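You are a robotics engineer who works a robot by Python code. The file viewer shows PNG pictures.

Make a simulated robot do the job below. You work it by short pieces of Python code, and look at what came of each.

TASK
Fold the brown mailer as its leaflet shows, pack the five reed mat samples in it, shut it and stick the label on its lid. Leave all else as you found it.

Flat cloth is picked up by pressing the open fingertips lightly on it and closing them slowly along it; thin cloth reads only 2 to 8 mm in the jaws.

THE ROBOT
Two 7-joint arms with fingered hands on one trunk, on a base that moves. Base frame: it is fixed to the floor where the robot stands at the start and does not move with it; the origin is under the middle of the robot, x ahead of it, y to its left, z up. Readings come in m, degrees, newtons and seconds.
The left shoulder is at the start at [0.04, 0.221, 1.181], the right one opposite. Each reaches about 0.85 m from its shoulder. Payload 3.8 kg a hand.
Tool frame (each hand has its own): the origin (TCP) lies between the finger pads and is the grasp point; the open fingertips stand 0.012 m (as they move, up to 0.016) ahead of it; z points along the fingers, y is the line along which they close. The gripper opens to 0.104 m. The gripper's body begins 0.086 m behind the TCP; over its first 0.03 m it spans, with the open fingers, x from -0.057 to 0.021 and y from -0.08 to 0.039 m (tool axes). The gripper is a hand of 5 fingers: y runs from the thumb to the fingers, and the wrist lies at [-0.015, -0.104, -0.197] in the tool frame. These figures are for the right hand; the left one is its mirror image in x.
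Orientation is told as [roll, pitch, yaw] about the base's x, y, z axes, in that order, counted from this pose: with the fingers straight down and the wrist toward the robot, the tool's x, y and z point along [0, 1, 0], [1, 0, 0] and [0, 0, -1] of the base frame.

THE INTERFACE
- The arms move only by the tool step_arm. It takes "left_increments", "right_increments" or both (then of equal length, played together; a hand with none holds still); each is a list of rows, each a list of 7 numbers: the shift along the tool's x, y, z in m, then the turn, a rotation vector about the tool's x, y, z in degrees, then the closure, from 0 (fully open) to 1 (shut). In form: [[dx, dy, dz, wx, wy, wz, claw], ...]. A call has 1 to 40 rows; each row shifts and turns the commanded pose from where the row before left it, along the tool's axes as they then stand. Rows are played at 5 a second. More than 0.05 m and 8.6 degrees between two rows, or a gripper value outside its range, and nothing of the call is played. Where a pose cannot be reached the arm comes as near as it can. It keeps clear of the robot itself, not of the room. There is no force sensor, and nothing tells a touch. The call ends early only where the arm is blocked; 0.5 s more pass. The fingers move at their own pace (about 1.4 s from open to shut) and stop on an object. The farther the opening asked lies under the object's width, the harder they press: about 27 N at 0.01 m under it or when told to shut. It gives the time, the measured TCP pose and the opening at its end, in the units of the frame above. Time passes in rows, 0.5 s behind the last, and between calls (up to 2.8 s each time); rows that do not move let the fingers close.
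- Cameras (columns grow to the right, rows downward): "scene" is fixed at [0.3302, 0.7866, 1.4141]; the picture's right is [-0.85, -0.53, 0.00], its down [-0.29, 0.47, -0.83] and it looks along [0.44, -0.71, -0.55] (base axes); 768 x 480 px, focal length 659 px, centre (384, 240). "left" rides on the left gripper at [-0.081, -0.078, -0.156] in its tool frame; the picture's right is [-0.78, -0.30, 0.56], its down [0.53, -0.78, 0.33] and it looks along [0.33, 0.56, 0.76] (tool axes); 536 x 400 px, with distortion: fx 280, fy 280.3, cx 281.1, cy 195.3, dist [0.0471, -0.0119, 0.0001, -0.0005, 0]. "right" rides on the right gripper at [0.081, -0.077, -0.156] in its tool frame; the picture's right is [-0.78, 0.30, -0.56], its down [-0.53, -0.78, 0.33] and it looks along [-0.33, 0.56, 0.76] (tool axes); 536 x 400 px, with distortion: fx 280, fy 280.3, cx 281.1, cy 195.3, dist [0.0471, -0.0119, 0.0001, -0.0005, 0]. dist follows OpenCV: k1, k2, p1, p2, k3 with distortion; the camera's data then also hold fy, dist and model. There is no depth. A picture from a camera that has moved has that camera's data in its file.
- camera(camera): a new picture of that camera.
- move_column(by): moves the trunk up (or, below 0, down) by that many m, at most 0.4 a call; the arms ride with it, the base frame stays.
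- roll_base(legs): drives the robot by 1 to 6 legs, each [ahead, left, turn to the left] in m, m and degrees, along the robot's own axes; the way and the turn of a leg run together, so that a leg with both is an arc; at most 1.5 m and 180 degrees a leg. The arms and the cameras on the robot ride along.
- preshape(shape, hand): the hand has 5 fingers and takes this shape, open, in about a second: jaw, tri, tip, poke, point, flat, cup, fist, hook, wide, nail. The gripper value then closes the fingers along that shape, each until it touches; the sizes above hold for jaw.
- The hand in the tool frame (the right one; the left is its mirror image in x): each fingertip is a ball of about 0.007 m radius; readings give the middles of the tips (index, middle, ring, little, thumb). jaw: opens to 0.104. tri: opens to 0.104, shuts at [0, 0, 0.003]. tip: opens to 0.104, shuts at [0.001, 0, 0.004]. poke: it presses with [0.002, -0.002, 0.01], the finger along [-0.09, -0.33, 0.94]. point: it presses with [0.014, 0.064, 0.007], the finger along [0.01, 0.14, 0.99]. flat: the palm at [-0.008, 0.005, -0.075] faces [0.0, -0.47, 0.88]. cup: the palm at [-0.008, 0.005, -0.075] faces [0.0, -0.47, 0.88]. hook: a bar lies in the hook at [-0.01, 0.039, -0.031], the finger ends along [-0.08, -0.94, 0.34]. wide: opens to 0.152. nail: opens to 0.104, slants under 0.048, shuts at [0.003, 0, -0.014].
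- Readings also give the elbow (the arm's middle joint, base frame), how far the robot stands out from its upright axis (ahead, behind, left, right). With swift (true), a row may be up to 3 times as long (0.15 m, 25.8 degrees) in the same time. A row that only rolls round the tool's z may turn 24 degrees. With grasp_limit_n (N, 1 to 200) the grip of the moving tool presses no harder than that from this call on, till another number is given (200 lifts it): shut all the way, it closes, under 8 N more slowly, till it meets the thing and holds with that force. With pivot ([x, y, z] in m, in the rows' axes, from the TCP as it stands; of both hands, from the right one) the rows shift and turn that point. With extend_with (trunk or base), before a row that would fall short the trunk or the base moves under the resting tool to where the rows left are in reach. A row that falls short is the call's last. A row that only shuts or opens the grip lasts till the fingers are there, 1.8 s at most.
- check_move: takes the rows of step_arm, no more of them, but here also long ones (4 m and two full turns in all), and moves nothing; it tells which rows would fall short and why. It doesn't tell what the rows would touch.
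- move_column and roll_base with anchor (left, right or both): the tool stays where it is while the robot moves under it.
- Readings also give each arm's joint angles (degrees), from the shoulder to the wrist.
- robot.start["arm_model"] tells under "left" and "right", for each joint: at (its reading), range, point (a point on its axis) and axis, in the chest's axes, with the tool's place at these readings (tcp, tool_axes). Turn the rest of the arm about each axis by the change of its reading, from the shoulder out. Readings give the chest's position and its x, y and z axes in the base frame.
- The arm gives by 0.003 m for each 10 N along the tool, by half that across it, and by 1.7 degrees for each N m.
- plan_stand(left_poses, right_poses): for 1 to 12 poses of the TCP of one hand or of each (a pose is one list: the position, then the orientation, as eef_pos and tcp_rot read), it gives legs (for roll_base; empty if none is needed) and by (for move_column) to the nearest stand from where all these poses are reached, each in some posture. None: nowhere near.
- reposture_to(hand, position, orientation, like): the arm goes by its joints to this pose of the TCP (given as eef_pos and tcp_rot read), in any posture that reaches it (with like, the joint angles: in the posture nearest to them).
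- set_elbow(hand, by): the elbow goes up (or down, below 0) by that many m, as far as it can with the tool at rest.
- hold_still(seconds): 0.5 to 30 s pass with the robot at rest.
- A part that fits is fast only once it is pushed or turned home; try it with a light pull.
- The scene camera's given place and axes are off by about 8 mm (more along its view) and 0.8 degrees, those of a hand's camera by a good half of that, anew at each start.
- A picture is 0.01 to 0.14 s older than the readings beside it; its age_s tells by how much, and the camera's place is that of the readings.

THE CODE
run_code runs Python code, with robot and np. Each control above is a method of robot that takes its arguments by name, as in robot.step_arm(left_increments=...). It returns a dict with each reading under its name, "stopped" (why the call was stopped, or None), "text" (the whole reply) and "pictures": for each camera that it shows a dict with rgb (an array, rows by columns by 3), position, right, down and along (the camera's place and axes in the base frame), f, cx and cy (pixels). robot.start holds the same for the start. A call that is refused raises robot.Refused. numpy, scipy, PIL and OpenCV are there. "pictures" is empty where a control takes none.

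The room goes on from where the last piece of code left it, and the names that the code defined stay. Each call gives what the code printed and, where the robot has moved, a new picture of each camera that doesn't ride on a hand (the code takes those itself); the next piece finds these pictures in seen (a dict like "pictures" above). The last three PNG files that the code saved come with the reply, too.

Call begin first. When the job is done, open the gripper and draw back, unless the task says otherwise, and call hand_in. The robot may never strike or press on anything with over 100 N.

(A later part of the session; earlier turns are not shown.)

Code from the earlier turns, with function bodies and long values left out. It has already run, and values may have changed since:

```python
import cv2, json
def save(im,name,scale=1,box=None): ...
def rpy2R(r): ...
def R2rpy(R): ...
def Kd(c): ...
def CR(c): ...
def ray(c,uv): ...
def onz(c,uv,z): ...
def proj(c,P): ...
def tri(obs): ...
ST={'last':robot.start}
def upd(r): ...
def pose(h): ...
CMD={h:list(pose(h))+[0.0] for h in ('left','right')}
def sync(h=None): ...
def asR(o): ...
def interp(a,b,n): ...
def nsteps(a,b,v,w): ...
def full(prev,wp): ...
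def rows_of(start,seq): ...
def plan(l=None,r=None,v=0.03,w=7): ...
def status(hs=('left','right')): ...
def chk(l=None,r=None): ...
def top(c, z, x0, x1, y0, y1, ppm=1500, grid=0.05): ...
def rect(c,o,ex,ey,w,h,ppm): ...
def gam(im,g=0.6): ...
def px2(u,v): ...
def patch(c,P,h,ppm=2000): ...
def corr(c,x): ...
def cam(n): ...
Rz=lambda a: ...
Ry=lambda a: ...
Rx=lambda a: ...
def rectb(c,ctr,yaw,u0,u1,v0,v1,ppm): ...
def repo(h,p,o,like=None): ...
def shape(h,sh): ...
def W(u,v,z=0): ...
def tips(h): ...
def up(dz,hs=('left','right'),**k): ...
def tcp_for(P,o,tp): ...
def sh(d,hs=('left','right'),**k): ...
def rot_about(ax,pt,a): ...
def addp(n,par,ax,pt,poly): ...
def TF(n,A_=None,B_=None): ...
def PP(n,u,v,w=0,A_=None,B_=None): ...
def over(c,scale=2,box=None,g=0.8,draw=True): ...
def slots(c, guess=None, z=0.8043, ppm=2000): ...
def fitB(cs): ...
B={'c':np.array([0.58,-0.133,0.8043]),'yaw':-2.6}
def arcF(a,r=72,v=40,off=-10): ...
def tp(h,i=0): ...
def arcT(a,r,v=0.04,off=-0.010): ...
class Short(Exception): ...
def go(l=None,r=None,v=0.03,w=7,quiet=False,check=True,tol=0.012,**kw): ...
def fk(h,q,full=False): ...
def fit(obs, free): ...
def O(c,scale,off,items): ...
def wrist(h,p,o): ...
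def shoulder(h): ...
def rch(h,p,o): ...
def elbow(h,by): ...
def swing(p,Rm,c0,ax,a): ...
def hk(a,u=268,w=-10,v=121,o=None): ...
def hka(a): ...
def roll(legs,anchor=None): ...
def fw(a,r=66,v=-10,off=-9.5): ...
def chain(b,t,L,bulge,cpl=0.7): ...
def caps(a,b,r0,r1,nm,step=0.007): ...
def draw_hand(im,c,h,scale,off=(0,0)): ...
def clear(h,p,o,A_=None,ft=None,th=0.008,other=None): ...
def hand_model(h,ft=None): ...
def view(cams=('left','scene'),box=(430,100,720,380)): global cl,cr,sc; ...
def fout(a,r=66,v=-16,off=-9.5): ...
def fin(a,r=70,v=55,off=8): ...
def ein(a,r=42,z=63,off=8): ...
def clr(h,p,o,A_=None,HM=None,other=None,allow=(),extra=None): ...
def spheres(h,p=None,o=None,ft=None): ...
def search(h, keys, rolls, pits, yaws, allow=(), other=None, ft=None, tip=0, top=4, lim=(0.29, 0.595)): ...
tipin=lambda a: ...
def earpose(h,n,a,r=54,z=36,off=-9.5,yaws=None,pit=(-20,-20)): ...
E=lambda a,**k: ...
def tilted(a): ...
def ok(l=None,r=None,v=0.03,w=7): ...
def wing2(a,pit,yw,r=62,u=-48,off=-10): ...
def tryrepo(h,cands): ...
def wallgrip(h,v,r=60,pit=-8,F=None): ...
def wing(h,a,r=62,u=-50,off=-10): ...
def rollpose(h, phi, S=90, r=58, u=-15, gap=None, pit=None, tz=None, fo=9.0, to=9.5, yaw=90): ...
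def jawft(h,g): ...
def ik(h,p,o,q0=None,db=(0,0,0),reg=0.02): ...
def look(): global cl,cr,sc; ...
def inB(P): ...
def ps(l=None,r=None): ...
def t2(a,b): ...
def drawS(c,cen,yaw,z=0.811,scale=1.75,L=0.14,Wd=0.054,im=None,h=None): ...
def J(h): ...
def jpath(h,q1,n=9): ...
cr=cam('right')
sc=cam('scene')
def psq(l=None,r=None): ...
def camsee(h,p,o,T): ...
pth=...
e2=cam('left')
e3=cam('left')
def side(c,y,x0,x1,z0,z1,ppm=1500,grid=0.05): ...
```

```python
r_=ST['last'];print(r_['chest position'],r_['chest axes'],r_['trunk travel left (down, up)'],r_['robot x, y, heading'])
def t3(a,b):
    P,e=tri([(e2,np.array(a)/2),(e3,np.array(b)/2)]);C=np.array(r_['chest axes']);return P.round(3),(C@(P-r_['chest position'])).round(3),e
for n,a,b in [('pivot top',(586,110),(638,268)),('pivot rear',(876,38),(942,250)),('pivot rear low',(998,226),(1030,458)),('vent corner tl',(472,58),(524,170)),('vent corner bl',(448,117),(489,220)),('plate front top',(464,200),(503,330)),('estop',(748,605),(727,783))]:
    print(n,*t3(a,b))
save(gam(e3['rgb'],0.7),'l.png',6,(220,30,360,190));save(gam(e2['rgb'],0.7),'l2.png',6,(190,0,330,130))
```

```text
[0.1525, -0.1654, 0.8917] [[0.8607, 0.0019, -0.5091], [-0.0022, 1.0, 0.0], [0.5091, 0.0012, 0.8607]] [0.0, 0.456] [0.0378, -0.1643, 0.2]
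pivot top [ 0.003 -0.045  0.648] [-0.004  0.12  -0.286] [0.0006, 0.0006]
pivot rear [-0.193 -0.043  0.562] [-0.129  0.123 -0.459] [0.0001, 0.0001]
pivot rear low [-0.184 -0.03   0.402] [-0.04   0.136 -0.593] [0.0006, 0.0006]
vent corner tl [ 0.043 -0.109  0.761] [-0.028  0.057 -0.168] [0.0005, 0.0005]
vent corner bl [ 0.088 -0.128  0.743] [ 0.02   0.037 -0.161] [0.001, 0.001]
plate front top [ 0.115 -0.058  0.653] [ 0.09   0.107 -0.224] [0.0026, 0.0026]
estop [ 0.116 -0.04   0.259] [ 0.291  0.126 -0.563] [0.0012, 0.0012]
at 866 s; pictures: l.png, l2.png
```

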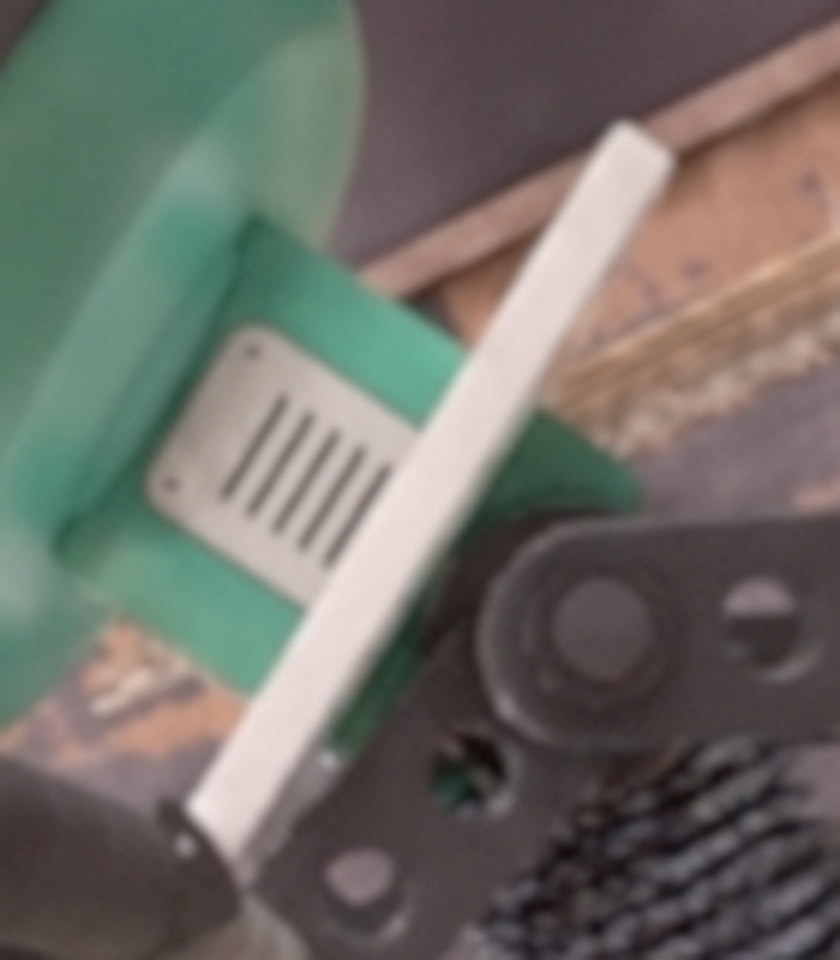

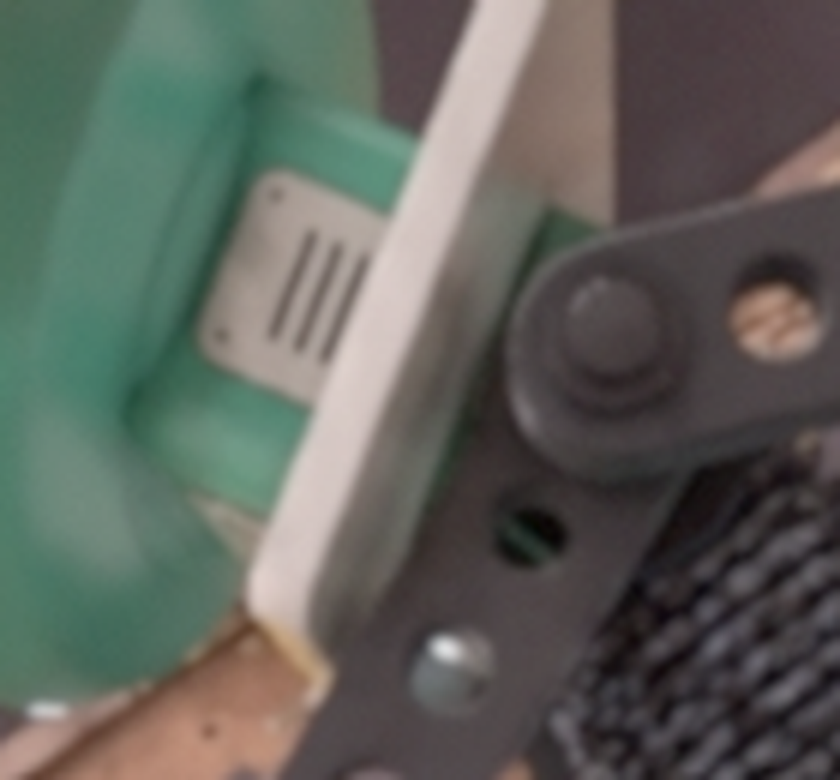

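```python
go(l=[([0.14,0.21,0.46],[0,-52,-105],None),([0.16,0.26,0.38],[0,-20,-90],None),([0.2,0.33,0.36],[0,10,-50],None)],v=0.04)
def scan():
    for z in (0.34,0.30,0.26,0.22,0.18,0.14,0.1):
        print(z,[psq(r=[([x,-1.0,z],o)]) for x,o in ((0.35,[0,0,-90]),(0.35,[0,15,-90]),(0.45,[0,5,-80]))])
scan()
r_=upd(robot.move_column(by=0.055));sync();status();print(r_['stopped'],r_['chest position'],r_['chest axes'])
scan()
```

```text
left [0.1997 0.3317 0.3592] [0.1, 9.8, -49.9] w 0.0412 err [-0.0003  0.0017 -0.0008] rot err 0.2 J [-51.0, 42.8, 34.6, 97.9, 111.8, -44.1, -107.8]
0.34 [(np.float64(0.19), np.float64(-0.24), 0, 0.0), (np.float64(0.19), np.float64(-0.24), 0, 0.0), (np.float64(0.19), np.float64(-0.24), 0, 0.0)]
0.3 [(np.float64(0.19), np.float64(-0.24), 0, 0.0), None, (np.float64(0.19), np.float64(-0.24), 0, 0.0)]
0.26 [None, None, None]
0.22 [None, None, None]
0.18 [None, None, None]
0.14 [None, None, None]
0.1 [None, None, None]
left [0.1986 0.3303 0.4154] [-0.1, 10.0, -50.0] w 0.0412 err [0. 0. 0.] rot err 0.0 J [-36.7, 28.8, 38.5, 94.9, 87.8, -62.0, -100.7]
right [ 0.4194 -0.7511  1.0144] [0.4, 4.9, 60.1] w 0.04 err [0. 0. 0.] rot err 0.0 J [37.2, 112.1, 6.2, 56.8, 134.2, -115.1, -75.8]
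None [0.1231, -0.1653, 0.9605] [[0.9146, 0.0022, -0.4044], [-0.0023, 1.0, 0.0001], [0.4044, 0.0009, 0.9146]]
0.34 [None, None, None]
0.3 [None, None, None]
0.26 [None, None, None]
0.22 [None, None, None]
0.18 [None, None, None]
0.14 [None, None, None]
0.1 [None, None, None]
at 872 s; pictures: scene
```

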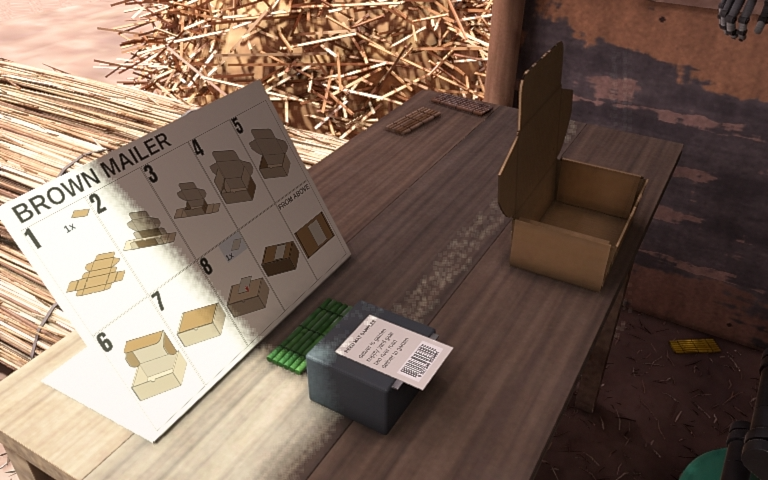

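```python
go(r=[([0.50,-0.65,1.05],[0,-15,40],None),([0.55,-0.48,1.20],[0,-40,20],None),([0.55,-0.40,1.35],[0,-60,15],None)],v=0.04)
print(ST['last']['right_elbow'],wrist('right',*pose('right')),ST['last']['stands out'],ST['last']['left_elbow'],ST['last']['chest position'])
scan()
```

```text
right [ 0.5482 -0.3979  1.3499] [-0.5, -60.3, 15.4] w 0.04 err [-0.0018  0.0021 -0.0001] rot err 0.4 J [47.1, 136.9, 25.2, 96.4, 124.4, -28.3, 22.3]
[0.0981, -0.5782, 1.158] [ 0.3365 -0.47    1.357 ] [0.543, 0.366, 0.619, 0.49] [-0.0464, 0.2134, 0.8044] [0.1237, -0.1654, 0.9595]
0.34 [None, None, None]
0.3 [None, None, None]
0.26 [None, None, None]
0.22 [None, None, None]
0.18 [None, None, None]
0.14 [None, None, None]
0.1 [None, None, None]
at 876 s; pictures: scene
```

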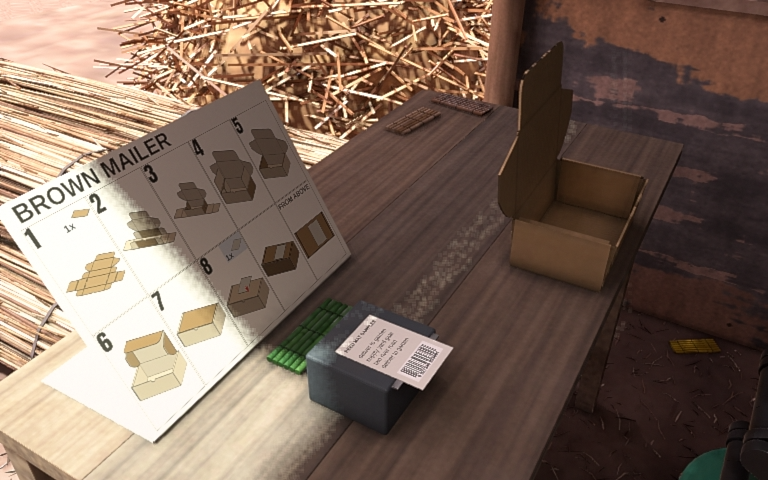

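```python
def fmt(a): return None if a is None else tuple(float(x) for x in a)
for p,o in [([1.005,-0.419,0.813],[0,-10,-6]),([1.005,-0.419,0.813],[0,0,-6]),([0.91,-0.56,0.813],[0,0,84.5]),([1.05,-0.55,0.813],[0,0,0]),([1.0,-0.7,0.813],[0,0,-20]),([0.9,-0.85,0.813],[0,0,-40]),([0.8,-0.95,0.7],[0,-10,-40]),([0.35,-1.0,0.5],[0,-10,-90]),([0.35,-1.0,0.42],[0,-10,-90]),([0.35,-1.0,0.38],[0,-10,-90]),([0.35,-1.0,0.35],[0,-10,-90]),([0.5,-1.0,0.40],[0,-10,-70])]:
    print(p,fmt(psq(r=[(p,o)])))
```

```text
[1.005, -0.419, 0.813] (0.19, -0.16, 30.0, 0.0)
[1.005, -0.419, 0.813] (0.26, -0.24, 30.0, 0.1)
[0.91, -0.56, 0.813] (0.26, -0.31, 30.0, 0.1)
[1.05, -0.55, 0.813] (0.26, -0.31, 30.0, 0.1)
[1.0, -0.7, 0.813] (0.26, -0.31, 30.0, 0.1)
[0.9, -0.85, 0.813] (0.26, -0.31, 30.0, 0.1)
[0.8, -0.95, 0.7] (0.26, -0.31, 30.0, 0.1)
[0.35, -1.0, 0.5] (0.19, -0.16, -15.0, 0.0)
[0.35, -1.0, 0.42] (0.19, -0.16, -15.0, 0.0)
[0.35, -1.0, 0.38] None
[0.35, -1.0, 0.35] None
[0.5, -1.0, 0.4] None
at 876 s; pictures: scene
```

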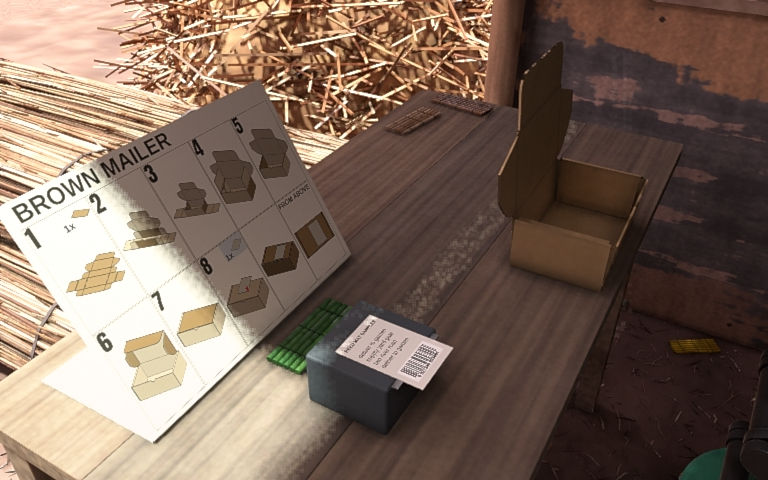

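```python
def rl(leg,anchor=None,show=True):
    t0=ST['last']['time_s'];kw=dict(legs=[[float(a) for a in leg]])
    if anchor: kw['anchor']=anchor
    r_=upd(robot.roll_base(**kw));sync()
    extra=[l for l in r_['text'].split('\n') if not any(l.startswith(k) for k in ('time_s','left_','right_','trunk','robot x','stands','chest'))]
    if show: print(np.round(leg,3),'dt %.1f'%(r_['time_s']-t0),r_['stopped'],r_['robot x, y, heading'],extra)
    return r_
upd(robot.hold_still(seconds=0.5))
for leg in ([0,0.03,0],[0,0.03,0],[0,0.03,0],[0,0.03,0],[0,-0.03,0],[0,-0.03,0],[0,-0.03,0],[0,-0.03,0]):
    rl(leg)
```

```text
[0.   0.03 0.  ] dt 1.5 None [0.0355, -0.1369, 0.3] []
[0.   0.03 0.  ] dt 1.4 None [0.0352, -0.1049, 0.1] []
[0.   0.03 0.  ] dt 1.5 None [0.0357, -0.0785, 0.1] []
[0.   0.03 0.  ] dt 1.4 None [0.0393, -0.0437, 0.3] []
[ 0.   -0.03  0.  ] dt 1.5 None [0.036, -0.0796, 0.0] []
[ 0.   -0.03  0.  ] dt 1.5 None [0.0333, -0.1051, 0.2] []
[ 0.   -0.03  0.  ] dt 1.5 None [0.0396, -0.134, -0.0] []
[ 0.   -0.03  0.  ] dt 1.4 None [0.033, -0.169, 0.3] []
at 888 s; pictures: scene
```

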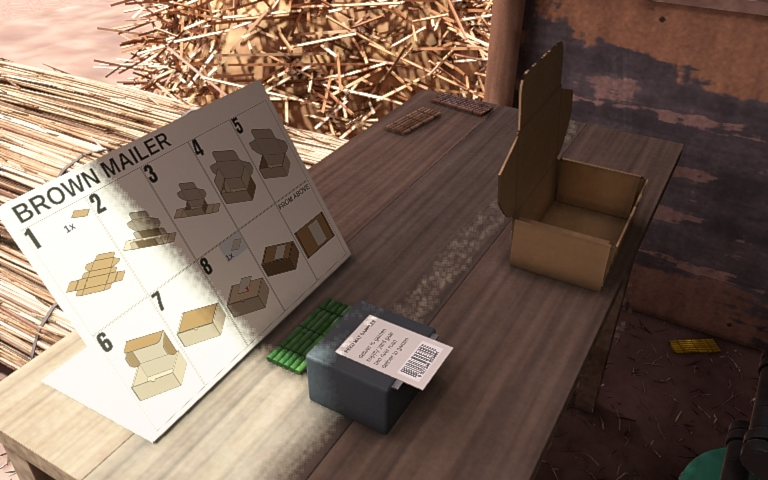

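```python
x,y,th=ST['last']['robot x, y, heading']
rl([0.008-x,-0.155-y,-th])
r_=upd(robot.move_column(by=-0.056));sync();status();print(r_['stopped'],r_['chest position'],r_['trunk travel left (down, up)'],r_['robot x, y, heading'])
def scan():
    for z in (0.34,0.30,0.26,0.22,0.18,0.14,0.1,0.07):
        print(z,[fmt(psq(r=[([x,-1.0,z],o)])) for x,o in ((0.35,[0,0,-90]),(0.35,[0,15,-90]),(0.45,[0,5,-80]))])
scan()
```

```text
[-0.025  0.014 -0.3  ] dt 1.5 None [0.0161, -0.1529, -0.1] []
left [0.177  0.3425 0.3613] [0.0, 9.9, -50.4] w 0.0412 err [0. 0. 0.] rot err 0.0 J [-32.7, 23.5, 44.2, 98.6, 87.1, -66.5, -103.0]
right [ 0.5202 -0.3861  1.2974] [-0.2, -60.3, 14.7] w 0.04 err [0. 0. 0.] rot err 0.0 J [44.3, 126.3, 47.2, 94.6, 107.3, -43.9, 30.0]
None [0.1296, -0.1514, 0.8914] [0.0, 0.456] [0.016, -0.1529, -0.1]
0.34 [None, None, None]
0.3 [None, None, None]
0.26 [None, None, None]
0.22 [None, None, None]
0.18 [None, None, None]
0.14 [None, None, None]
0.1 [None, None, None]
0.07 [None, None, None]
at 891 s; pictures: scene
```

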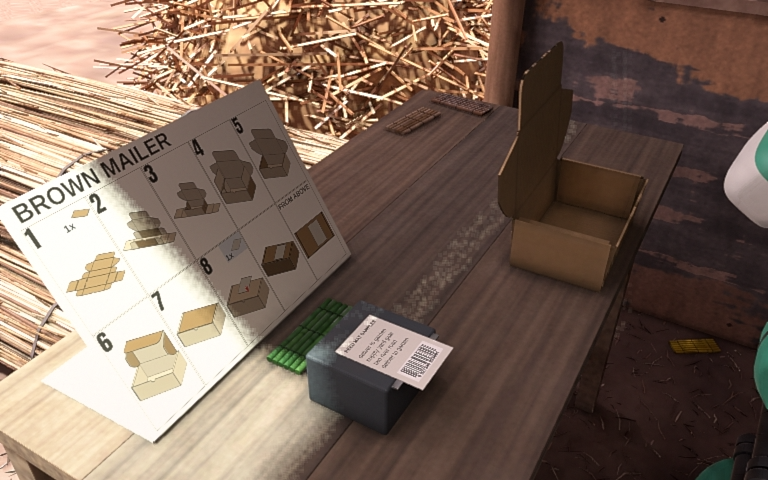

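```python
rl([0,0.072,0])
def pin(x,y,th):
    R_=Rz(th);L=[];Rr=[]
    for dx,dy in ((0.0,0.25),(0.2,0.15),(-0.1,0.23)):
        az=np.degrees(np.arctan2(dy,dx))
        for sg,Lst in ((1,L),(-1,Rr)):
            Lst.append((np.array([x,y,0])+R_@[0.15+dx,sg*(0.221+dy),0.095],[0,10,th+sg*az]))
    return fmt(psq(l=L,r=Rr))
x0,y0,th0=ST['last']['robot x, y, heading']
for dx,dy,dt in ((0,0,0),(0.075,0,0),(0.15,0,0),(0.15,-0.15,0),(0.225,0,0),(0.075,0,-15),(0,0.15,0)):
    print((round(x0+dx,3),round(y0+dy,3),dt),pin(x0+dx,y0+dy,th0+dt))
```

```text
[0.    0.072 0.   ] dt 1.6 None [0.0137, -0.0797, -0.1] []
(0.014, -0.08, 0) None
(0.089, -0.08, 0) None
(0.164, -0.08, 0) None
(0.164, -0.23, 0) None
(0.239, -0.08, 0) None
(0.089, -0.08, -15) None
(0.014, 0.07, 0) None
at 893 s; pictures: scene
```

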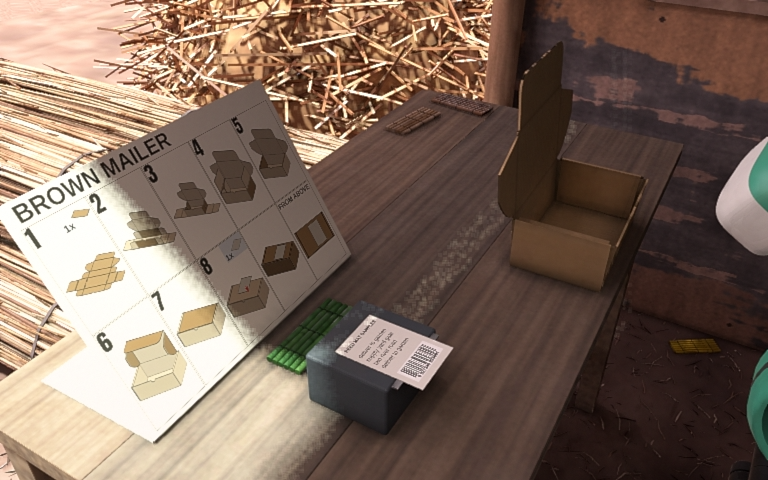

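```python
def pinposes(x,y,th,z=0.16,rad=0.33,azs=(90,20),pit=3):
    R_=Rz(th);L=[];Rr=[]
    for az in azs:
        dx,dy=rad*np.cos(np.radians(az)),rad*np.sin(np.radians(az))
        for sg,Lst in ((1,L),(-1,Rr)):
            Lst.append((np.array([x,y,0])+R_@[0.15+dx,sg*(0.221+dy),z],[0,pit,th+sg*az]))
    return L,Rr
for z in (0.20,0.16,0.14,0.12):
    for azs in ((90,),(20,),(60,),(130,),(0,)):
        L,Rr=pinposes(x0,y0,th0,z,0.33,azs);print(z,azs,rch('left',*L[0]),fmt(psq(l=L,r=Rr)))
```

```text
0.2 (90,) 0.525 (0.01, -0.08, 0.0, 0.0)
0.2 (20,) 0.525 (0.09, -0.08, 0.0, 0.0)
0.2 (60,) 0.525 (0.09, -0.08, 0.0, 0.0)
0.2 (130,) 0.525 (-0.06, -0.08, 0.0, 0.0)
0.2 (0,) 0.524 (0.09, -0.08, 0.0, 0.0)
0.16 (90,) 0.561 (0.01, -0.08, 0.0, 0.0)
0.16 (20,) 0.561 (0.16, -0.08, 0.0, 0.0)
0.16 (60,) 0.561 (0.09, -0.08, 0.0, 0.0)
0.16 (130,) 0.561 (-0.06, -0.08, 0.0, 0.0)
0.16 (0,) 0.56 (0.16, -0.08, 0.0, 0.0)
0.14 (90,) 0.58 (0.01, -0.08, 0.0, 0.0)
0.14 (20,) 0.579 (0.16, -0.08, 0.0, 0.0)
0.14 (60,) 0.579 (0.09, -0.08, 0.0, 0.0)
0.14 (130,) 0.58 (-0.06, -0.08, 0.0, 0.0)
0.14 (0,) 0.579 (0.16, -0.08, 0.0, 0.0)
0.12 (90,) 0.598 None
0.12 (20,) 0.597 (0.16, -0.08, 0.0, 0.0)
0.12 (60,) 0.598 (0.09, -0.08, 0.0, 0.0)
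0.12 (130,) 0.598 (-0.06, -0.08, 0.0, 0.0)
0.12 (0,) 0.597 (0.16, -0.08, 0.0, 0.0)
at 893 s; pictures: scene
```

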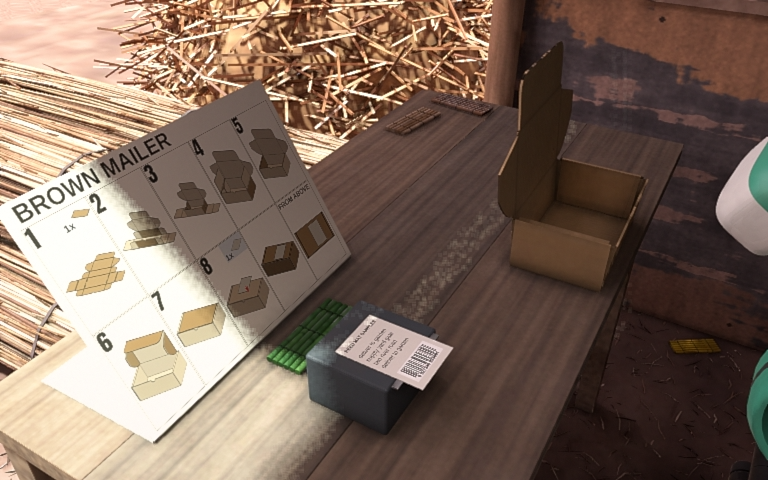

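```python
def pin(x,y,th):
    L,Rr=pinposes(x,y,th,0.135,0.33,(90,))
    a=psq(l=L,r=Rr)
    if a is None: return '-'
    return 'OK' if abs(a[0]-x)<0.02 and abs(a[1]-y)<0.02 and abs(a[2]-th)<3 else '(%.2f %.2f %d)'%a[:3]
def sweep():
    x0,y0,th0=ST['last']['robot x, y, heading']
    for k in (2,3):
        x=x0+0.075*k
        print('x %.3f'%x,['%.2f:%s'%(y0+0.075*j,pin(x,y0+0.075*j,th0)) for j in (2,0,-1,-2,-3,-4,-6)])
sweep()
for i in range(4):
    rl([-0.012,0,0],show=False);sweep()
```

```text
x 0.164 ['0.07:OK', '-0.08:(0.09 -0.08 0)', '-0.15:(0.09 -0.15 0)', '-0.23:-', '-0.30:-', '-0.38:-', '-0.53:-']
x 0.239 ['0.07:(0.16 0.07 0)', '-0.08:(0.16 -0.08 0)', '-0.15:(0.16 -0.15 0)', '-0.23:-', '-0.30:-', '-0.38:-', '-0.53:-']
x 0.149 ['0.07:OK', '-0.08:(0.07 -0.08 0)', '-0.15:(0.07 -0.15 0)', '-0.23:-', '-0.30:-', '-0.38:(0.22 -0.38 0)', '-0.53:-']
x 0.224 ['0.07:(0.15 0.07 0)', '-0.08:(0.15 -0.08 0)', '-0.15:(0.15 -0.15 0)', '-0.23:-', '-0.30:-', '-0.38:OK', '-0.53:-']
x 0.135 ['0.07:(0.06 0.07 0)', '-0.08:(0.06 -0.08 0)', '-0.15:(0.06 -0.15 0)', '-0.23:(0.21 -0.23 0)', '-0.30:-', '-0.38:-', '-0.53:-']
x 0.210 ['0.07:(0.14 0.07 0)', '-0.08:(0.14 -0.08 0)', '-0.15:(0.14 -0.15 0)', '-0.23:OK', '-0.30:-', '-0.38:-', '-0.53:-']
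x 0.126 ['0.07:OK', '-0.08:(0.05 -0.08 0)', '-0.16:(0.05 -0.16 0)', '-0.23:(0.20 -0.23 0)', '-0.31:-', '-0.38:-', '-0.53:-']
x 0.201 ['0.07:(0.13 0.07 0)', '-0.08:(0.13 -0.08 0)', '-0.16:(0.13 -0.16 0)', '-0.23:OK', '-0.31:-', '-0.38:-', '-0.53:-']
x 0.118 ['0.07:OK', '-0.08:(0.04 -0.08 0)', '-0.15:(0.04 -0.15 0)', '-0.23:(0.19 -0.23 0)', '-0.30:-', '-0.38:-', '-0.53:-']
x 0.193 ['0.07:OK', '-0.08:(0.12 -0.08 0)', '-0.15:(0.12 -0.15 0)', '-0.23:OK', '-0.30:-', '-0.38:-', '-0.53:-']
at 898 s; pictures: scene
```

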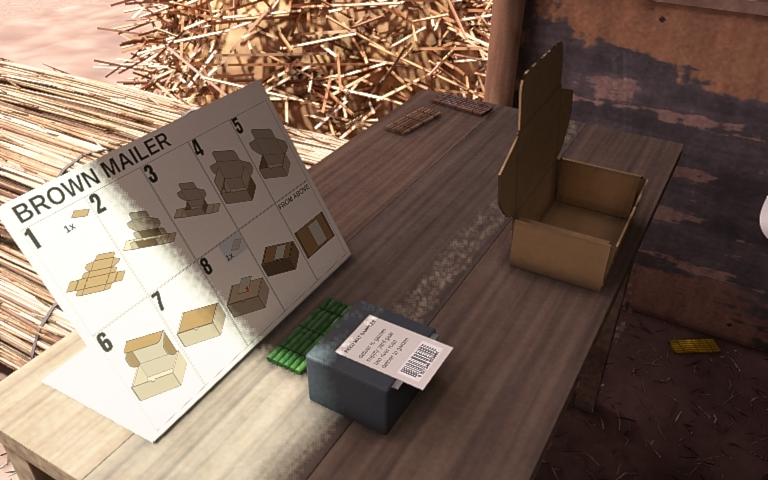

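```python
def goto(x,y,th=0,n=3,tol=0.003,anchor=None,show=False):
    for i in range(n):
        x0,y0,t0=ST['last']['robot x, y, heading'];d=Rz(-t0)@[x-x0,y-y0,0]
        if i and np.hypot(d[0],d[1])<tol and abs(th-t0)<0.5: break
        r_=rl([d[0],d[1],th-t0],anchor=anchor,show=show)
        if r_['stopped']: print('STOPPED',r_['stopped']);break
    return ST['last']['robot x, y, heading']
def sweep2(js=(-2,-3,-4,-5,-6,-7,-8),dts=(0,)):
    x0,y0,th0=ST['last']['robot x, y, heading'];x=x0+0.225
    for dt in dts:
        print('x %.3f th %.1f'%(x,th0+dt),['%.3f:%s'%(y0+0.075*j,pin(x,y0+0.075*j,th0+dt)) for j in js])
for x in (-0.008,0.0,0.007):
    for y in (-0.08,-0.055,-0.03):
        goto(x,y);sweep2()
sweep2(dts=(-15,15))
```

```text
x 0.218 th 0.0 ['-0.228:OK', '-0.303:-', '-0.378:-', '-0.453:-', '-0.528:-', '-0.603:-', '-0.678:-']
x 0.217 th 0.2 ['-0.208:-', '-0.283:-', '-0.358:-', '-0.433:OK', '-0.508:-', '-0.583:-', '-0.658:-']
x 0.219 th -0.1 ['-0.180:(0.14 -0.18 0)', '-0.255:OK', '-0.330:OK', '-0.405:OK', '-0.480:-', '-0.555:-', '-0.630:-']
x 0.224 th -0.1 ['-0.229:-', '-0.304:-', '-0.380:OK', '-0.455:-', '-0.529:-', '-0.605:-', '-0.679:-']
x 0.222 th -0.1 ['-0.205:-', '-0.280:-', '-0.355:OK', '-0.430:OK', '-0.505:-', '-0.581:-', '-0.655:-']
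x 0.224 th 0.4 ['-0.180:(0.15 -0.18 0)', '-0.255:-', '-0.330:-', '-0.405:OK', '-0.480:-', '-0.555:-', '-0.630:-']
x 0.232 th -0.2 ['-0.229:-', '-0.304:-', '-0.379:-', '-0.454:-', '-0.529:-', '-0.604:-', '-0.679:-']
x 0.234 th 0.3 ['-0.204:-', '-0.279:-', '-0.354:-', '-0.429:-', '-0.504:-', '-0.579:-', '-0.654:-']
x 0.234 th 0.0 ['-0.180:(0.16 -0.18 0)', '-0.255:-', '-0.330:-', '-0.405:-', '-0.480:-', '-0.555:-', '-0.630:-']
x 0.234 th -15.0 ['-0.180:-', '-0.255:-', '-0.330:-', '-0.405:-', '-0.480:-', '-0.555:-', '-0.630:-']
x 0.234 th 15.0 ['-0.180:-', '-0.255:-', '-0.330:-', '-0.405:-', '-0.480:-', '-0.555:-', '-0.630:-']
at 917 s; pictures: scene
```

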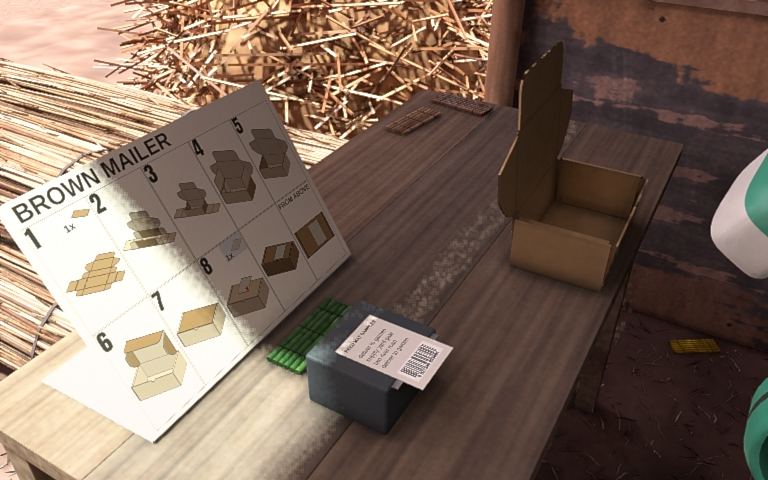

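```python
r_=upd(robot.move_column(by=0.107));sync();status();print(r_['stopped'],r_['chest position'])
print(goto(0.04,-0.15))
status()
go(r=[([0.54,-0.52,1.2],[0,-45,15],None),([0.56,-0.62,1.0],[0,-25,10],None)],v=0.04);print(ST['last']['right_elbow'])
elbow('right',0.92-ST['last']['right_elbow'][2])
```

```text
left [0.1729 0.4664 0.4666] [0.1, 10.0, -50.2] w 0.0412 err [0. 0. 0.] rot err 0.0 J [-32.9, 25.3, 39.4, 92.4, 79.7, -67.6, -99.6]
right [ 0.5254 -0.2618  1.3996] [-0.7, -60.3, 15.5] w 0.04 err [0. 0. 0.] rot err 0.0 J [26.5, 125.6, 44.4, 97.1, 101.0, -36.0, 33.3]
None [0.0715, -0.0301, 1.0201]
[0.0375, -0.1485, 0.2]
left [0.2039 0.3478 0.4653] [0.0, 10.0, -50.2] w 0.0412 err [0. 0. 0.] rot err 0.0 J [-32.9, 25.4, 39.4, 92.6, 79.6, -67.7, -99.2]
right [ 0.5534 -0.3802  1.4024] [-0.8, -60.3, 15.6] w 0.04 err [0. 0. 0.] rot err 0.0 J [26.6, 125.6, 44.5, 97.0, 101.2, -36.2, 33.2]
right [ 0.5591 -0.6217  0.999 ] [0.0, -25.2, 10.2] w 0.04 err [-0.0009 -0.0017 -0.001 ] rot err 0.3 J [23.2, 60.7, 42.9, 109.9, 78.2, -79.8, -7.3]
[0.1727, -0.6338, 0.8833]
None [0.1385, -0.6516, 0.9192]
right [ 0.558  -0.622   0.9985] [-0.1, -25.1, 10.1] w 0.04 err [-0.002  -0.002  -0.0015] rot err 0.1 J [4.8, 68.0, 53.1, 109.9, 85.6, -70.4, -5.9]
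at 924 s; pictures: scene
```

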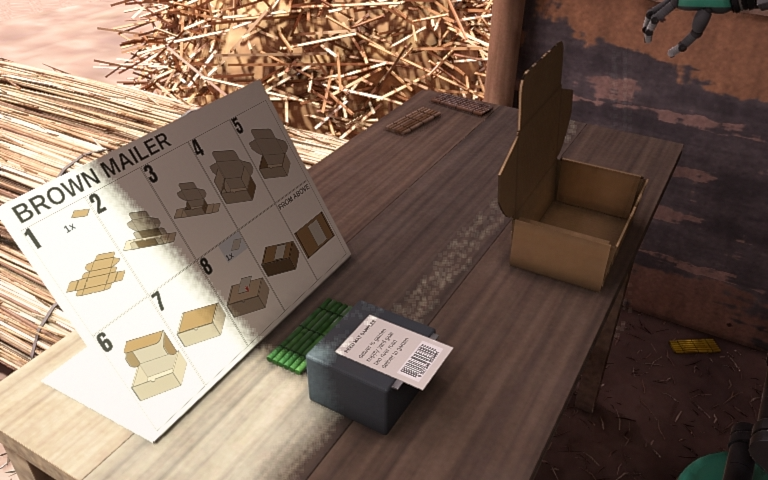

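```python
go(r=[([0.55,-0.45,0.97],[0,-15,13],0.6)],v=0.04)
print(goto(-0.05,-0.15))
p,o=wallgrip('right',-28)
go(r=[([0.47,-0.33,0.96],[0,-10,13],0.6),(p+[-0.003,0,0.07],o,0.6)],v=0.03)
look()
```

```text
right [ 0.5486 -0.4506  0.9697] [0.3, -14.9, 12.8] w 0.041 err [-0.0014 -0.0006 -0.0003] rot err 0.3 J [4.1, 82.9, 41.7, 129.7, 80.6, -67.9, 25.7]
[-0.0531, -0.1475, -0.2]
right [ 0.4614 -0.1808  0.9358] [0.0, -8.0, 12.1] w 0.041 err [-0.0022  0.0016  0.0017] rot err 0.1 J [-21.1, 143.5, 60.6, 124.7, 79.1, -57.6, 80.7]
at 933 s; pictures: scene, l.png, r.png, s.png
```

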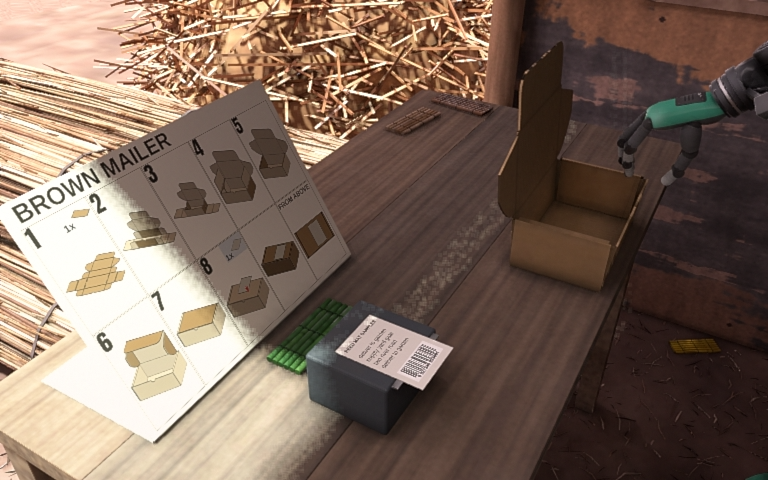

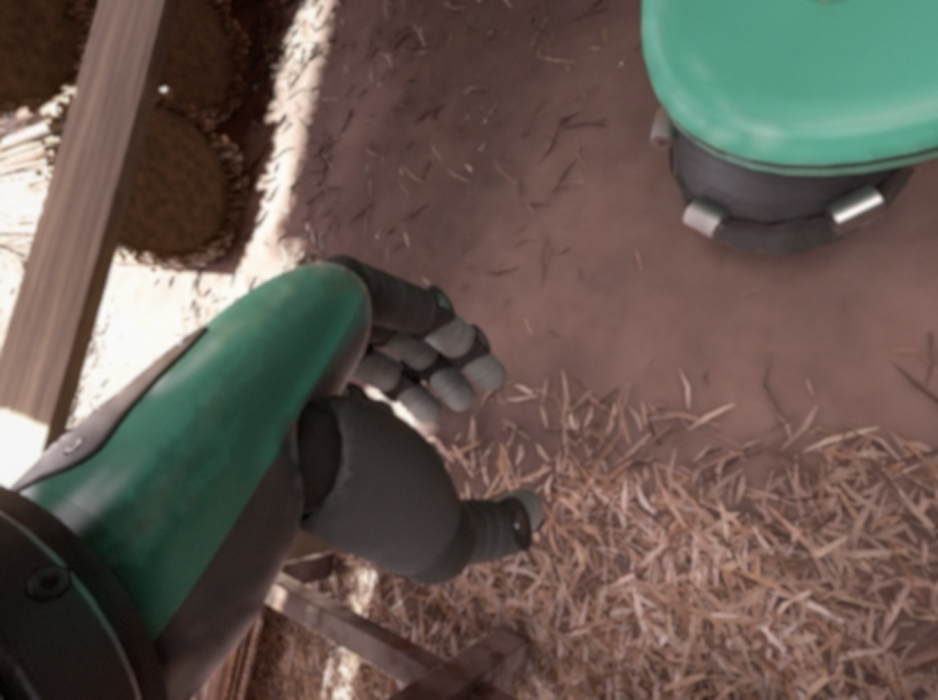

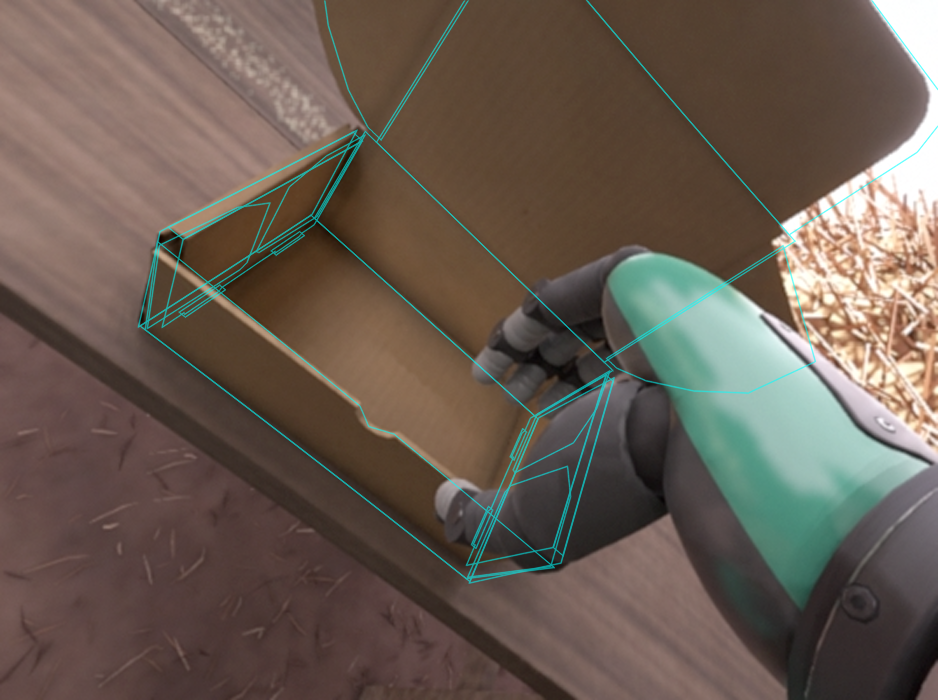

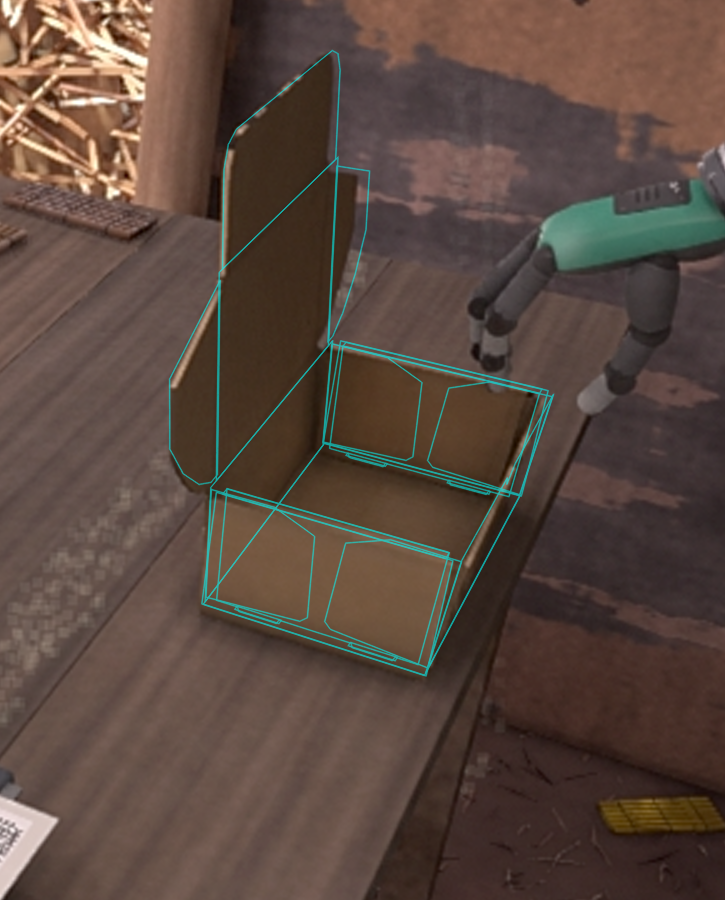

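```python
go(r=[([0.46,-0.35,0.99],[0,-12,13],None),([0.46,-0.60,0.99],[0,-25,10],None)],v=0.04);print(ST['last']['right_elbow'])
r_=upd(robot.move_column(by=0.13,anchor='right'));sync();status();print(r_['stopped'],r_['chest position'],r_['right_elbow'])
elbow('right',0.98-ST['last']['right_elbow'][2])
```

```text
right [ 0.4588 -0.6004  0.9914] [-0.2, -24.9, 10.3] w 0.041 err [-0.0012 -0.0004  0.0014] rot err 0.3 J [-6.5, 68.2, 60.7, 114.9, 86.7, -66.5, -2.6]
[0.0247, -0.6464, 0.9239]
left [0.113  0.3481 0.5951] [-0.2, 10.0, -50.3] w 0.0412 err [0. 0. 0.] rot err 0.0 J [-34.2, 29.0, 33.7, 86.6, 76.0, -67.2, -95.7]
right [ 0.4588 -0.6009  0.9909] [-0.3, -24.8, 10.3] w 0.041 err [0. 0. 0.] rot err 0.0 J [-18.0, 63.5, 37.4, 110.4, 78.3, -44.8, -9.1]
None [-0.0452, -0.1471, 1.1619] [-0.0313, -0.6372, 1.0463]
None [-0.0023, -0.6001, 0.9775]
right [ 0.4588 -0.6006  0.9912] [-0.3, -24.9, 10.3] w 0.041 err [0.     0.0003 0.0003] rot err 0.1 J [0.0, 48.9, 32.5, 110.3, 68.8, -59.9, -14.7]
at 940 s; pictures: scene
```

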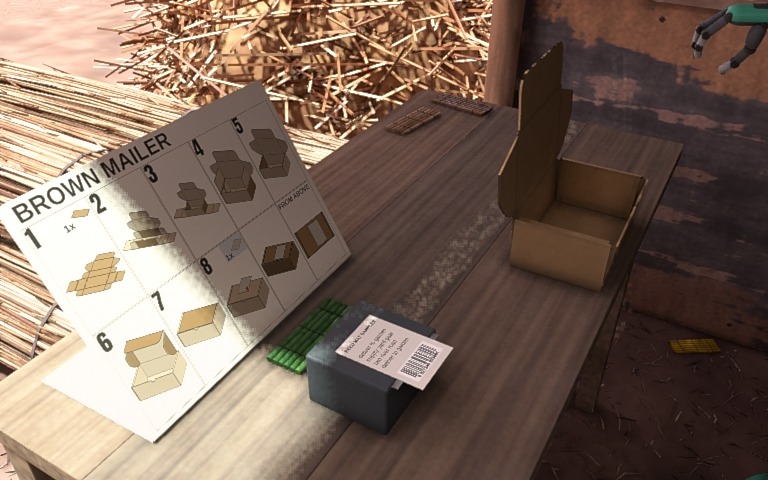

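```python
B['c'][1]+=0.003;B['yaw']=2.0
p,o=wallgrip('right',-28)
go(r=[([0.48,-0.45,0.95],[0,-20,12],0.6)],v=0.04)
if J('right')[1]>55: elbow('right',-0.05)
go(r=[([0.47,-0.33,0.94],[0,-14,13],0.6),(p+[-0.003,0,0.06],o,0.6)],v=0.03)
go(r=[(p,o,0.6)],v=0.012)
go(r=[(None,None,1.0)],grasp_limit_n=15)
c=CMD['right'][0]
go(r=[(c+[0.12,0.02,0.0015],None,None)],v=0.008)
go(r=[(None,None,0.6)])
go(r=[(CMD['right'][0]+[-0.003,0,0.075],None,None)],v=0.015)
B['c'][:2]+=[0.12,0.02]
look()
```

```text
right [ 0.4798 -0.4489  0.9492] [0.0, -20.2, 11.7] w 0.041 err [-0.0002  0.0011 -0.0008] rot err 0.4 J [10.1, 46.4, 6.4, 121.9, 45.1, -61.6, 9.6]
right [ 0.4655 -0.1769  0.9261] [-0.1, -8.3, 12.8] w 0.041 err [0.0013 0.0038 0.002 ] rot err 0.4 J [39.4, 17.5, -37.9, 116.5, 12.3, -89.8, 32.8]
right [ 0.468  -0.1788  0.867 ] [0.0, -8.4, 12.8] w 0.041 err [0.0008 0.0019 0.0029] rot err 0.4 J [33.5, 19.3, -39.8, 112.9, 8.8, -80.3, 33.6]
right [ 0.4681 -0.1786  0.8669] [0.1, -8.4, 12.8] w 0.0001 err [0.0009 0.0021 0.0028] rot err 0.5 J [33.6, 19.2, -39.8, 112.9, 8.8, -80.3, 33.7]
right [ 0.5902 -0.1607  0.868 ] [0.1, -8.2, 12.9] w 0.0001 err [0.003  0.     0.0024] rot err 0.2 J [53.5, 12.5, -45.4, 81.5, 17.6, -67.9, 31.6]
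right [ 0.5901 -0.1607  0.8682] [0.1, -8.2, 12.9] w 0.0418 err [0.0029 0.     0.0026] rot err 0.2 J [53.5, 12.5, -45.4, 81.5, 17.5, -67.9, 31.6]
right [ 0.5866 -0.159   0.9425] [0.1, -8.2, 12.9] w 0.0419 err [0.0024 0.0017 0.0019] rot err 0.2 J [59.0, 11.7, -42.4, 85.6, 20.7, -77.3, 30.1]
at 954 s; pictures: scene, l.png, r.png, s.png
```

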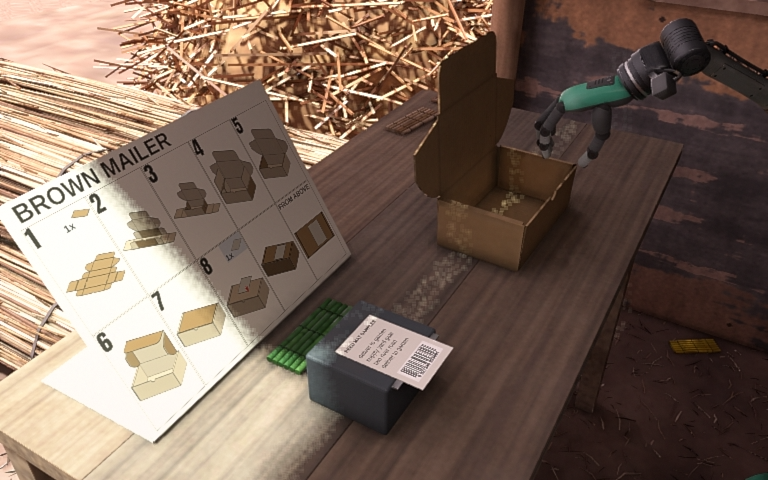

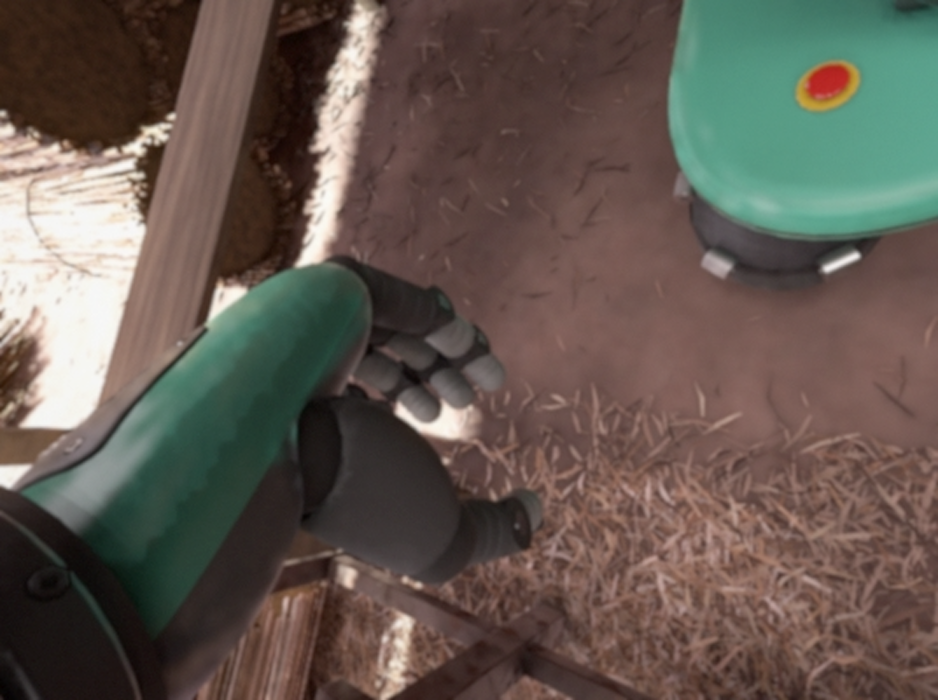

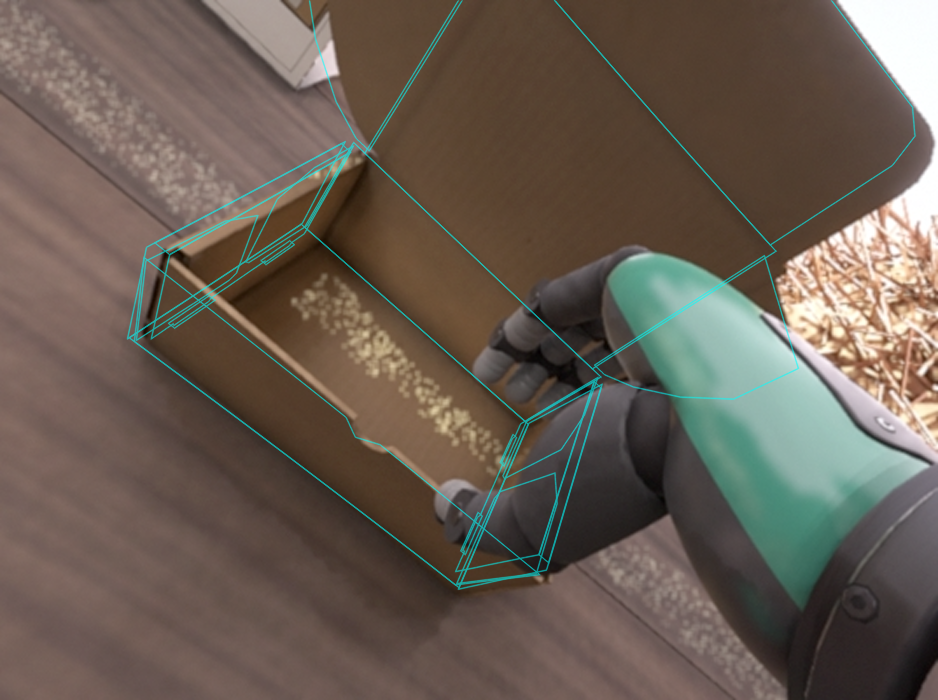

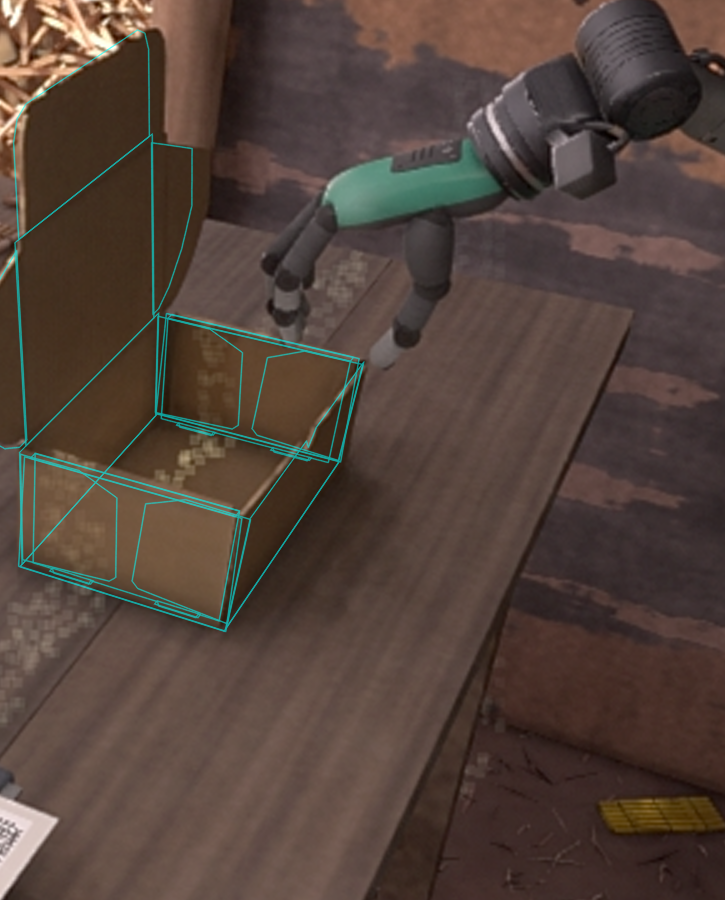

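```python
obs=O(cr,1.75,(0,0),[('F',-153,114,170,257),('F',-143,0,362,442),('F',-153,-114,547,579),('base',70,107.5,322,241),('K',153.5,114,366,153)])
obs+=O(sc,2.5,(430,20),[('base',-70,117,226,628),('F',-153,-114,366,360),('DR',255,-179,210,146),('lid',288.5,105,19,236)])
fit(obs,['x','y','yaw','F','K','lid'])
go(r=[([0.56,-0.30,0.95],[0,-8,8],None),([0.52,-0.50,0.93],[0,-10,0],0.25)],v=0.035)
r_=upd(robot.move_column(by=-0.07,anchor='right'));sync();status();print(r_['chest position'])
r_=rl([0.28,0.02,0]);r_=rl([0,0,20]);status();print(shoulder('right'),r_['right_elbow'])
```

```text
{'x': 65.75, 'y': -13.73, 'yaw': 0.01, 'F': 91.34, 'K': 85.63, 'lid': -2.1} res [0.6 2.7 1.3 0.8 0.2 0.6 0.5 0.8 0.5]
right [ 0.521  -0.4994  0.9313] [0.6, -10.0, -0.2] w 0.0763 err [0.001  0.0006 0.0013] rot err 0.6 J [27.8, 54.6, -10.6, 106.6, 44.0, -66.3, 21.8]
left [0.113  0.3487 0.5279] [-0.2, 9.9, -50.1] w 0.0412 err [0. 0. 0.] rot err 0.0 J [-34.1, 28.3, 35.4, 88.8, 78.7, -66.2, -97.4]
right [ 0.5218 -0.4992  0.9321] [0.3, -9.9, -0.2] w 0.0768 err [0. 0. 0.] rot err 0.0 J [37.2, 59.3, -5.9, 112.8, 50.8, -76.0, 23.5]
[-0.0194, -0.1459, 1.0908]
[0.28 0.02 0.  ] dt 2.9 None [0.2275, -0.1295, 0.1] []
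[ 0  0 20] dt 1.4 None [0.2275, -0.1246, 19.9] []
left [0.2119 0.3952 0.5272] [-0.2, 9.8, -30.3] w 0.0412 err [0. 0. 0.] rot err 0.0 J [-34.0, 28.3, 35.4, 88.7, 78.8, -66.2, -97.5]
right [ 0.8845 -0.2638  0.93  ] [0.2, -9.9, 19.5] w 0.0768 err [0. 0. 0.] rot err 0.0 J [37.1, 59.3, -6.0, 112.8, 50.7, -76.0, 23.5]
[ 0.3697 -0.3101  1.0831] [0.5384, -0.5142, 0.9559]
at 963 s; pictures: scene
```

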